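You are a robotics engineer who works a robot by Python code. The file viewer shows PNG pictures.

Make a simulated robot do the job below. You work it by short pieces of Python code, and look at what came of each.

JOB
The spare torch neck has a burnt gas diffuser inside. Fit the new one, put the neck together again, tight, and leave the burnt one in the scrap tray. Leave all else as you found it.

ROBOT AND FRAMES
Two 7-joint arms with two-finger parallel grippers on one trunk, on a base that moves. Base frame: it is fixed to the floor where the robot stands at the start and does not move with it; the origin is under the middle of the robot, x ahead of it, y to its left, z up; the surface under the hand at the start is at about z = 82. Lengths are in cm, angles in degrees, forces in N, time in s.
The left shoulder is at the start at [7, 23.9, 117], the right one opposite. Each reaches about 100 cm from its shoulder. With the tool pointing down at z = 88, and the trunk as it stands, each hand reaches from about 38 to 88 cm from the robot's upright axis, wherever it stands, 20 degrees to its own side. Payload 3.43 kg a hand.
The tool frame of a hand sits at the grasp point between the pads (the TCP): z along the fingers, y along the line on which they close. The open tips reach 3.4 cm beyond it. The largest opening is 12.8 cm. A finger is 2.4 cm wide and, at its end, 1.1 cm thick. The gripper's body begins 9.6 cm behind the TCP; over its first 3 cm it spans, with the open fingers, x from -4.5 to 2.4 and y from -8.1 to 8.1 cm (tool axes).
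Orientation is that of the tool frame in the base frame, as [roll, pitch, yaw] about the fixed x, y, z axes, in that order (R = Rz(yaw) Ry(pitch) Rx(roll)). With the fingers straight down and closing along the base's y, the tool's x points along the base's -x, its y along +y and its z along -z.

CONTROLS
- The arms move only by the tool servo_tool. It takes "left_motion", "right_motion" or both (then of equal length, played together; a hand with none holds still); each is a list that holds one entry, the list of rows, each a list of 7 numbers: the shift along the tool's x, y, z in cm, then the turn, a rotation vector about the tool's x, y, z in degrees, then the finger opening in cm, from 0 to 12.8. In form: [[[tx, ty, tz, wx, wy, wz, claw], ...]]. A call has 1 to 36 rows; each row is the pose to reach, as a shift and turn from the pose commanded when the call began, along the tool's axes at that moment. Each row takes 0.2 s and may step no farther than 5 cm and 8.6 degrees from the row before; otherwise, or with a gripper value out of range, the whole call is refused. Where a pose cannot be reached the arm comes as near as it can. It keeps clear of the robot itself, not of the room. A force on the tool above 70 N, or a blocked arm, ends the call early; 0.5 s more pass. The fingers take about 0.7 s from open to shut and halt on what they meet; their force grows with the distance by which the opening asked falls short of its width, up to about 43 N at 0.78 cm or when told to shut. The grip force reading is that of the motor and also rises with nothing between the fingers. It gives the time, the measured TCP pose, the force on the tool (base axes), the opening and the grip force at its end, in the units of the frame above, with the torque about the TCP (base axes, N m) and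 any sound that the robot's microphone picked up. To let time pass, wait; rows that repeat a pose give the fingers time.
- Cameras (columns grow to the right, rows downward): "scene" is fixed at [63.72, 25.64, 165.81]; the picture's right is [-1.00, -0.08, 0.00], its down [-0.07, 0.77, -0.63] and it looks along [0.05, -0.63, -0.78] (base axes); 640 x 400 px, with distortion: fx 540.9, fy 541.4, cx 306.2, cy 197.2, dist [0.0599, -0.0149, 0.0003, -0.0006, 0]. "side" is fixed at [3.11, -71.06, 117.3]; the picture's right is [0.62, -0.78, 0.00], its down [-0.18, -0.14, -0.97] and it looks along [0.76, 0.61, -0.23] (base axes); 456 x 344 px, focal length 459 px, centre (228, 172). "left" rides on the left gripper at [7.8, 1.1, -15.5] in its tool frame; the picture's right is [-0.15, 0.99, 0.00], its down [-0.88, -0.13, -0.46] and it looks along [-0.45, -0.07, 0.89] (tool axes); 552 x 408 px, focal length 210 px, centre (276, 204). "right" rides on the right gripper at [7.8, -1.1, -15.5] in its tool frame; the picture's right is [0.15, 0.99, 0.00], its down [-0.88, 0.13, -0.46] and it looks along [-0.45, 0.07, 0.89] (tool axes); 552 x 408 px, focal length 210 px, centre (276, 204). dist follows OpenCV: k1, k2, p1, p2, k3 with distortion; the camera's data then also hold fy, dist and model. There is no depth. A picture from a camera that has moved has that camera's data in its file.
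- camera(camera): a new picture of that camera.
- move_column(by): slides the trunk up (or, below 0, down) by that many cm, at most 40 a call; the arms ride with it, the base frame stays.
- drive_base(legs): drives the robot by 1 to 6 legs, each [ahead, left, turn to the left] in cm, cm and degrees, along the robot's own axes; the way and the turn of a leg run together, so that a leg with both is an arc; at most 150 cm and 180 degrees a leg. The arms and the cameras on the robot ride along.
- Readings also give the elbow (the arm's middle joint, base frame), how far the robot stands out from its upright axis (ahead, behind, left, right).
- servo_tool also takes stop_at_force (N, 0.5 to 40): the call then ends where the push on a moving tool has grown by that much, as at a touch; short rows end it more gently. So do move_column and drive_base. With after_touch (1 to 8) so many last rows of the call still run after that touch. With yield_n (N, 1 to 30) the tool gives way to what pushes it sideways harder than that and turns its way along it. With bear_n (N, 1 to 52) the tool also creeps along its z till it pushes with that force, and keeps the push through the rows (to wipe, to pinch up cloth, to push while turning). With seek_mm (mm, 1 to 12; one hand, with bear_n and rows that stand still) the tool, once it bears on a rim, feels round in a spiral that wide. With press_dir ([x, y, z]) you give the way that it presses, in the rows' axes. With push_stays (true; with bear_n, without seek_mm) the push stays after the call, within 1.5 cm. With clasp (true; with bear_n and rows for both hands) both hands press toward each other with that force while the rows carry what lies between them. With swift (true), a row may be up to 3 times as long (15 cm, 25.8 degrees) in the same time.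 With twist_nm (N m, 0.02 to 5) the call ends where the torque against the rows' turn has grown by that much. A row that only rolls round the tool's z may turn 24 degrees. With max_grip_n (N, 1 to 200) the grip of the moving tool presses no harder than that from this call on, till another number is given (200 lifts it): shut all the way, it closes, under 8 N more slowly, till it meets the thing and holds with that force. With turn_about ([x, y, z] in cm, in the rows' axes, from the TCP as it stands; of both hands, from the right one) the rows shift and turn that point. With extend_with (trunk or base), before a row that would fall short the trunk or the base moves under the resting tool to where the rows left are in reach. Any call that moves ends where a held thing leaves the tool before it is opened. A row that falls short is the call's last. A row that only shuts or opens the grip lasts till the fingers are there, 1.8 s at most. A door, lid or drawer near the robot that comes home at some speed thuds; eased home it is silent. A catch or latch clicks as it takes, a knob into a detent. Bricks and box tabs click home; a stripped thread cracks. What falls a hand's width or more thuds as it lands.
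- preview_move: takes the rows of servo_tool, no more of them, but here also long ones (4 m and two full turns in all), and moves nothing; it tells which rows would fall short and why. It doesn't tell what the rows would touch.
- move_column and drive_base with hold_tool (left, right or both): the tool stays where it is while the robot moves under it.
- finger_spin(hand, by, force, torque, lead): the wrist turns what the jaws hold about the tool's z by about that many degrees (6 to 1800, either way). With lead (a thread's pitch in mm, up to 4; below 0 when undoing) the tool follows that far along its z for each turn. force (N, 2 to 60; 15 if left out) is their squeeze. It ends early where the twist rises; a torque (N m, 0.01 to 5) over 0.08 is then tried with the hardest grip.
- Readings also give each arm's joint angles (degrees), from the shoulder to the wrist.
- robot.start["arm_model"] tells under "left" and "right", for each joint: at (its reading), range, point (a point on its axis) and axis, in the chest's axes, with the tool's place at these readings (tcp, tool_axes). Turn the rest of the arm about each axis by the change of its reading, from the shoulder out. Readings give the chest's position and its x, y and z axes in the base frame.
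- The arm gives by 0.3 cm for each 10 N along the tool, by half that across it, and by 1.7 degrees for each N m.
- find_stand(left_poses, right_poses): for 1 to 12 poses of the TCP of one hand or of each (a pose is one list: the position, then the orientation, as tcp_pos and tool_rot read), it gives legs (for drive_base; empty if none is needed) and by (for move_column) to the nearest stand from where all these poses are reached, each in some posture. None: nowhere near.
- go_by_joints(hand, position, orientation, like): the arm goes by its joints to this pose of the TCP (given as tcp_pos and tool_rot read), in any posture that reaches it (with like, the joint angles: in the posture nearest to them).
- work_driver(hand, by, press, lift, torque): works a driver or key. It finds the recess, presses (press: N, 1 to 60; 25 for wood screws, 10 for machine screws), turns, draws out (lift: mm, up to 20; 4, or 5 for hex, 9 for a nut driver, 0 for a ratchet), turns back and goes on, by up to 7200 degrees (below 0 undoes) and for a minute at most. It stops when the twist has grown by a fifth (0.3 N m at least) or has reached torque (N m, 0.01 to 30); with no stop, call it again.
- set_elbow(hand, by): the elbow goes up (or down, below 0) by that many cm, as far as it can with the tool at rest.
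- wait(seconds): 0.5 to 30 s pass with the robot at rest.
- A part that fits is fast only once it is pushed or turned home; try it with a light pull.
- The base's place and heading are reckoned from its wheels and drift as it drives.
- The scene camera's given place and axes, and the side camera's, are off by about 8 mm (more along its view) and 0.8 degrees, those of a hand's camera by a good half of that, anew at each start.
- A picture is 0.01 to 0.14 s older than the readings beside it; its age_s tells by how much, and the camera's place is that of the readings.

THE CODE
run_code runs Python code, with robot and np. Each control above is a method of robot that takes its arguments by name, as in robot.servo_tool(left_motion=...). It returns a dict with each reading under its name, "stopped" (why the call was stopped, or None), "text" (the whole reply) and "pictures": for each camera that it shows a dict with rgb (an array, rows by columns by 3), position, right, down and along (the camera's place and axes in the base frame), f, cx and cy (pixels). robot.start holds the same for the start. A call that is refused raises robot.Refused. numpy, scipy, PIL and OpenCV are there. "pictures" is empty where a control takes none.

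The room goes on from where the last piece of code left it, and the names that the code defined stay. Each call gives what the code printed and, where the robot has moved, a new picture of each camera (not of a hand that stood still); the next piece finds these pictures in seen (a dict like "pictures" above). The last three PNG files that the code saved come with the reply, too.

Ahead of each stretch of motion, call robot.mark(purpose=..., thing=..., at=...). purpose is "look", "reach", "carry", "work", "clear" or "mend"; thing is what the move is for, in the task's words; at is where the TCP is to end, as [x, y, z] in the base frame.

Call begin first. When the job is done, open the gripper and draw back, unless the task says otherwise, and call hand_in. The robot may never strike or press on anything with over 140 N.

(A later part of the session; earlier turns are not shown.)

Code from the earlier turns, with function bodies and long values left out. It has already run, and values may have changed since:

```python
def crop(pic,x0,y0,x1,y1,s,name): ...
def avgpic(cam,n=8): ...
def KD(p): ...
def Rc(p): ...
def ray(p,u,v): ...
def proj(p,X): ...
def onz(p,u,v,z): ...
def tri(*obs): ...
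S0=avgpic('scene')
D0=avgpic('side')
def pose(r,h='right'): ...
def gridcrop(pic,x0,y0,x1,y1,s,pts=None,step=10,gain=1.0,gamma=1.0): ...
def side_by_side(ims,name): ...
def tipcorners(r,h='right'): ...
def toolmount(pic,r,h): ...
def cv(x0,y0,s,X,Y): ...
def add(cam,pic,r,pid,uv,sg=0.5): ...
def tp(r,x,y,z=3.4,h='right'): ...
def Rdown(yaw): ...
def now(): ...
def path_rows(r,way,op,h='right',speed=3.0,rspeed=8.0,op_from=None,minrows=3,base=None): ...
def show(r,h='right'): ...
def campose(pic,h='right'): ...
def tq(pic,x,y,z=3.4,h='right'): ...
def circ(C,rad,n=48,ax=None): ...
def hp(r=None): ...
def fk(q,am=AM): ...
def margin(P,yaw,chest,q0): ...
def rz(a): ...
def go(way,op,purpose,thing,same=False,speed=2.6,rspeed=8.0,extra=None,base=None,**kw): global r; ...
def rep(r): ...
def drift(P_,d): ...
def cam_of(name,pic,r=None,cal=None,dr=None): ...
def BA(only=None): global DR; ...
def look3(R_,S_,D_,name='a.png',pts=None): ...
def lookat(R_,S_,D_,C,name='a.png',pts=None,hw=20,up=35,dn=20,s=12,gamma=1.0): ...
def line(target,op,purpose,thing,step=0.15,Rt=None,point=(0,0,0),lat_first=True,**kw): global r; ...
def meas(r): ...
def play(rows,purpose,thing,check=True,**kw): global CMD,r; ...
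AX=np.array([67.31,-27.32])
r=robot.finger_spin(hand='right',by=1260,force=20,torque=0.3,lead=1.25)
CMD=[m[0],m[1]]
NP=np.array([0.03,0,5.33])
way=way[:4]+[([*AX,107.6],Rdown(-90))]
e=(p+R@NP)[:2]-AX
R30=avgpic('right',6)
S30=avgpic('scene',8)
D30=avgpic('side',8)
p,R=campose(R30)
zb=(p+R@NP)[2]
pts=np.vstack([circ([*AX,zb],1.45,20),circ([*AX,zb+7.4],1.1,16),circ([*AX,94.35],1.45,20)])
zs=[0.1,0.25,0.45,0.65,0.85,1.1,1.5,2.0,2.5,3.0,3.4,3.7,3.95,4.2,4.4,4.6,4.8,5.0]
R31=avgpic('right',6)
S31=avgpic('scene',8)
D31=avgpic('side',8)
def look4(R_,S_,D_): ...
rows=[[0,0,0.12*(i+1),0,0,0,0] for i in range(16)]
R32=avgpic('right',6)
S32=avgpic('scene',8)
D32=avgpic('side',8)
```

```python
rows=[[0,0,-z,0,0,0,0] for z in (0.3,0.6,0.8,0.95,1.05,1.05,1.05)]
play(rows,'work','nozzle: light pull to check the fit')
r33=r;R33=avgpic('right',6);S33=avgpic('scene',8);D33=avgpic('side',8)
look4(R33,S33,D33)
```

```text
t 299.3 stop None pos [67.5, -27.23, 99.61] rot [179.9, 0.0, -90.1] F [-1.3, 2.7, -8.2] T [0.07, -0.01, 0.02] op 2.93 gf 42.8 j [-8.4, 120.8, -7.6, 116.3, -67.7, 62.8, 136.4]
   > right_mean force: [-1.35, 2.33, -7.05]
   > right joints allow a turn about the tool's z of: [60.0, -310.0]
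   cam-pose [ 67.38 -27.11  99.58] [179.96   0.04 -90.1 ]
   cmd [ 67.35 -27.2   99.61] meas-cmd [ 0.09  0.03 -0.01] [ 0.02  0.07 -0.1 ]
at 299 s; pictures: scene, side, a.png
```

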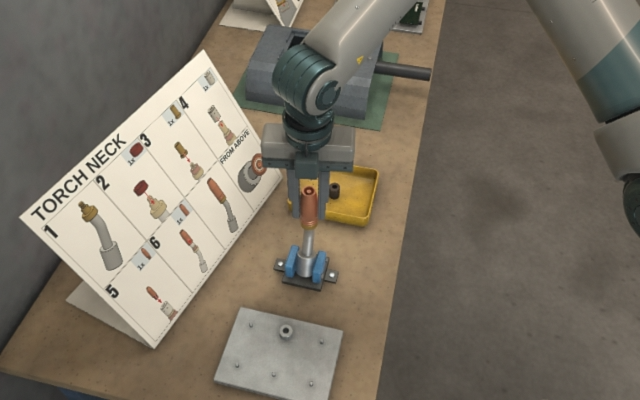

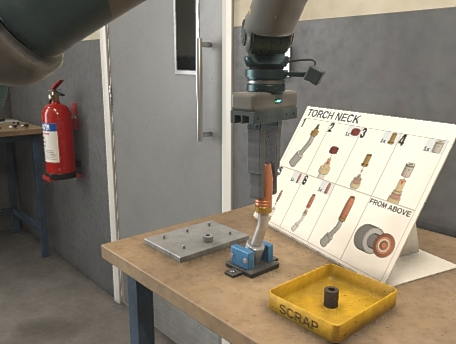

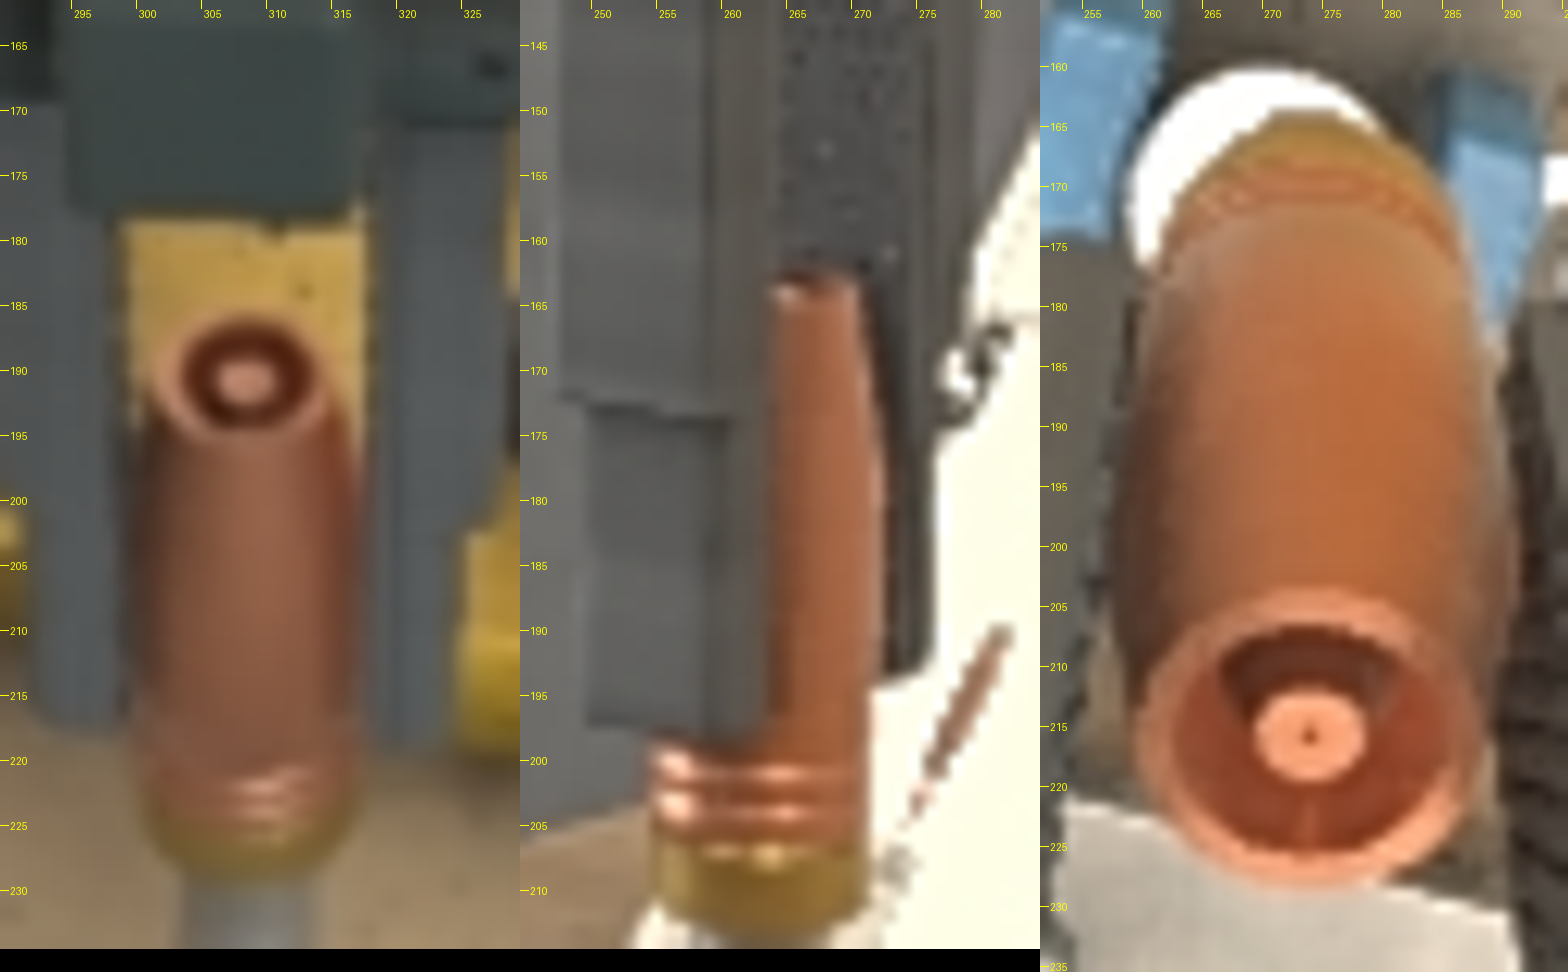

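```python
way=[([*CMD[0][:2],106.5],Rdown(-90)),([64.0,-28.5,112.0],Rdown(-90)),([57.0,-30.0,114.0],Rdown(-90))]
rows=[[0,0,0,0,0,0,5.5]]+path_rows(r,way,5.5,speed=2.8,op_from='same',base=CMD)
for i in range(1,len(rows)): rows[i][6]=min(9.0,5.5+0.6*i)
play(rows,'clear','torch neck, put together again')
S34=avgpic('scene',8);D34=avgpic('side',8)
side_by_side([gridcrop(D0,245,155,285,220,10,step=5),gridcrop(D34,245,155,285,220,10,step=5),gridcrop(S0,290,175,330,240,10,step=5),gridcrop(S34,290,175,330,240,10,step=5)],'a.png')
side_by_side([gridcrop(S0,190,130,400,400,3.6,step=50),gridcrop(S34,190,130,400,400,3.6,step=50)],'b.png')
```

```text
t 303.1 stop None pos [57.05, -30.12, 114.2] rot [-179.6, 0.3, -90.2] F [-0.3, -0.8, 0.7] T [-0.02, -0.01, -0.03] op 9.02 gf 0.0 j [23.5, 129.4, -17.4, 123.8, -54.3, 78.8, 131.5]
   > right joints allow a turn about the tool's z of: [50.0, -320.0]
   cam-pose [ 57.18 -29.96 114.29] [-179.63    0.16  -90.14]
   cmd [ 57. -30. 114.] meas-cmd [ 0.12 -0.04  0.24] [ 0.23 -0.39 -0.17]
at 303 s; pictures: scene, right, side, a.png, b.png
```

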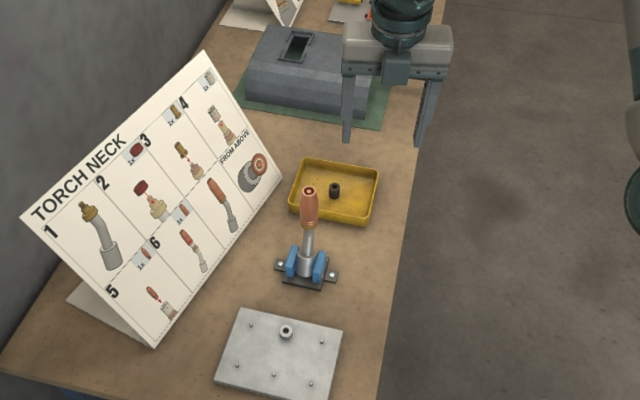

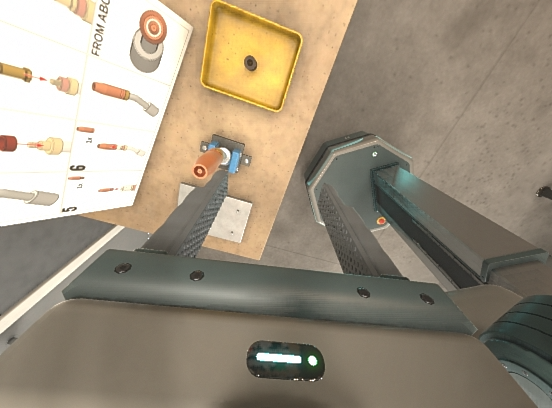

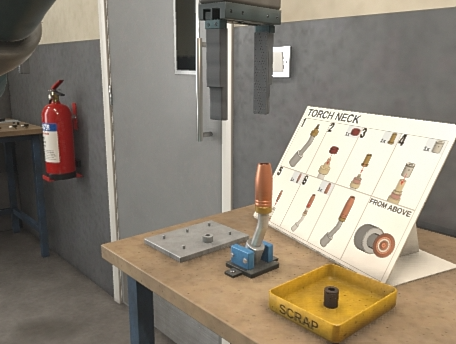

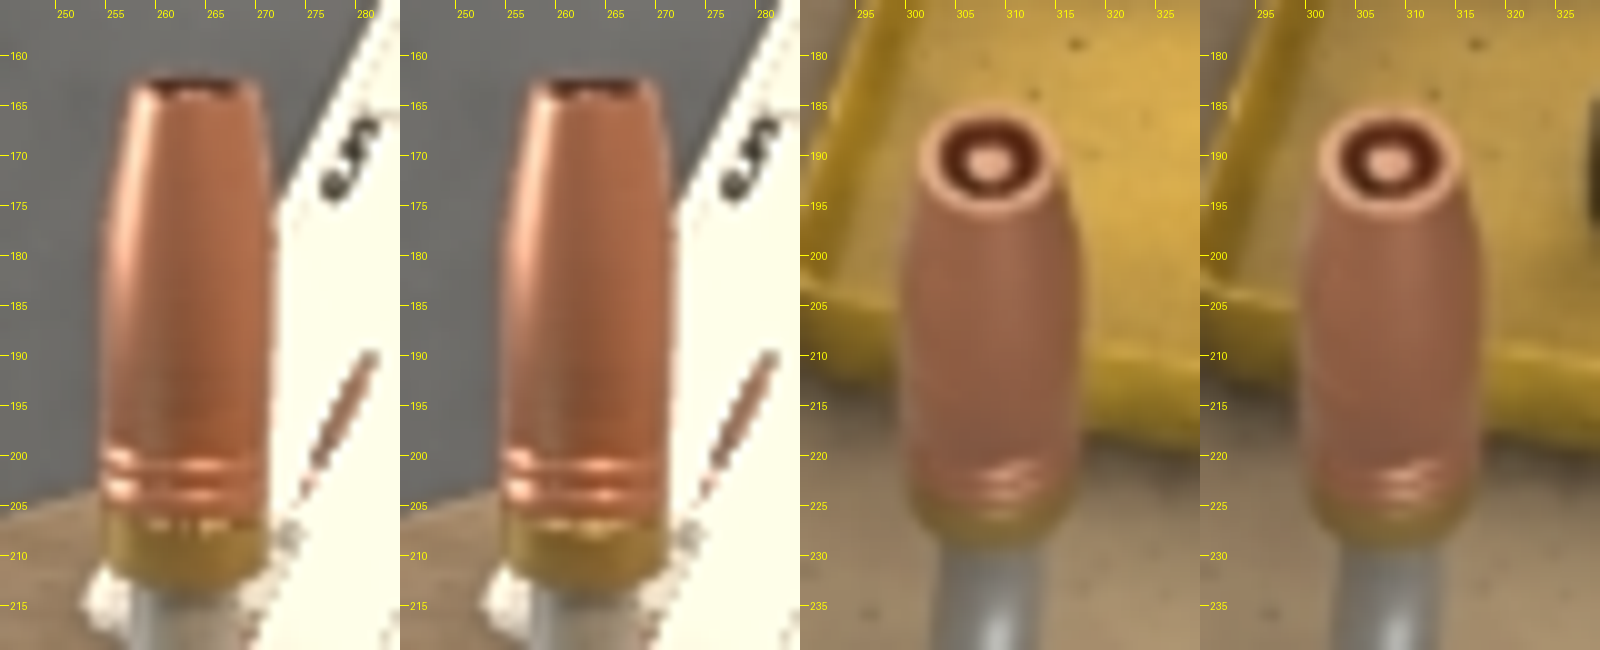

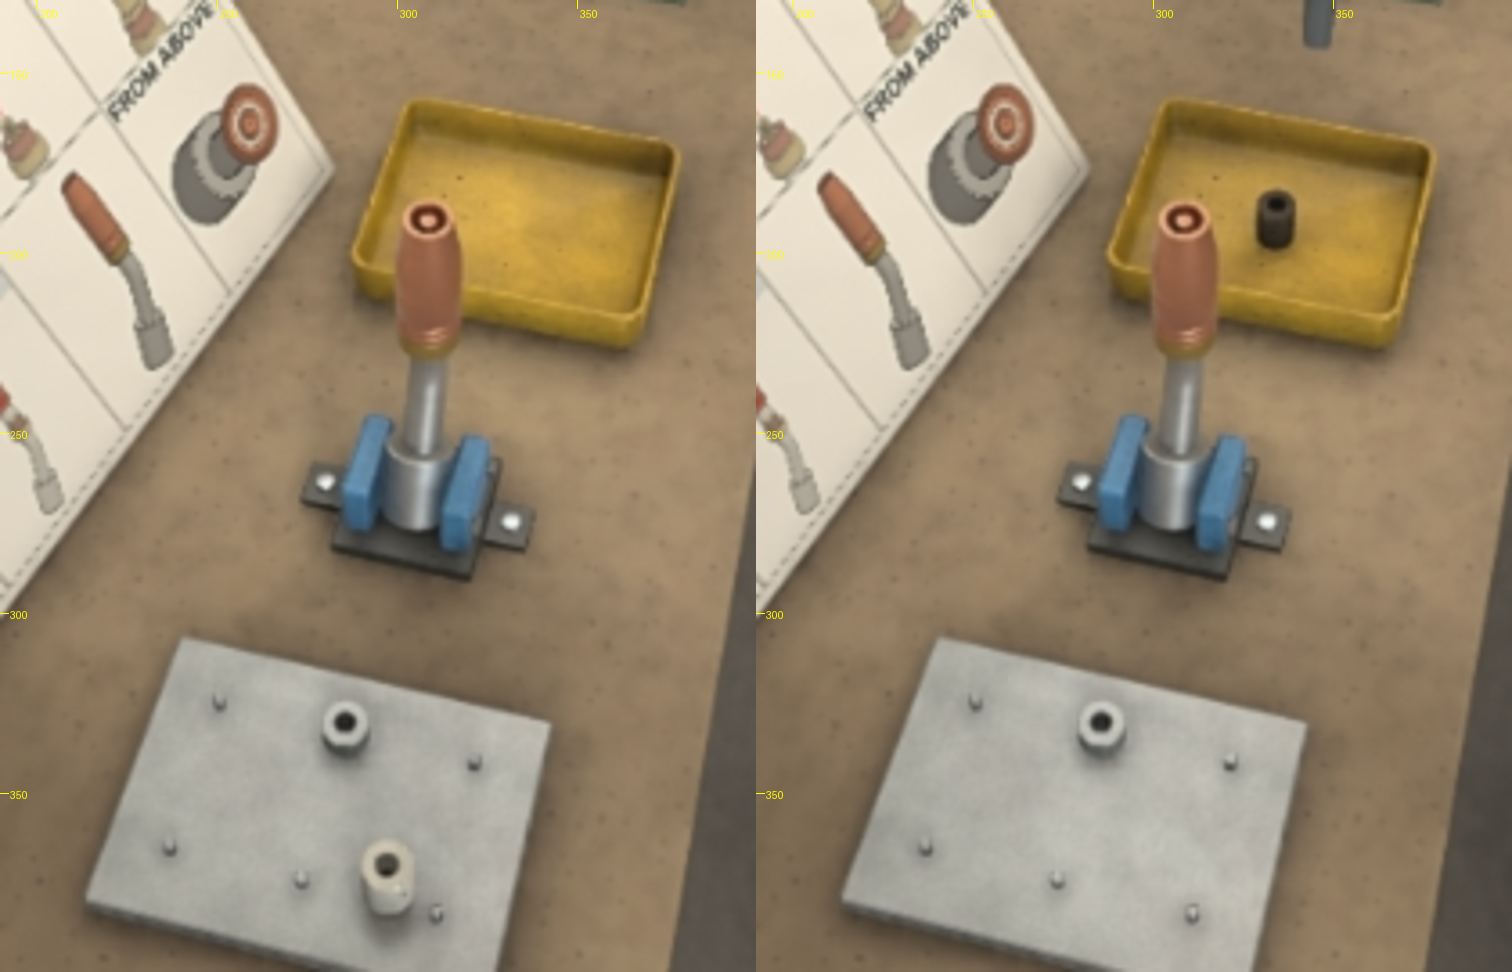

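Request:
hand_in()

```text
Handed in.
```

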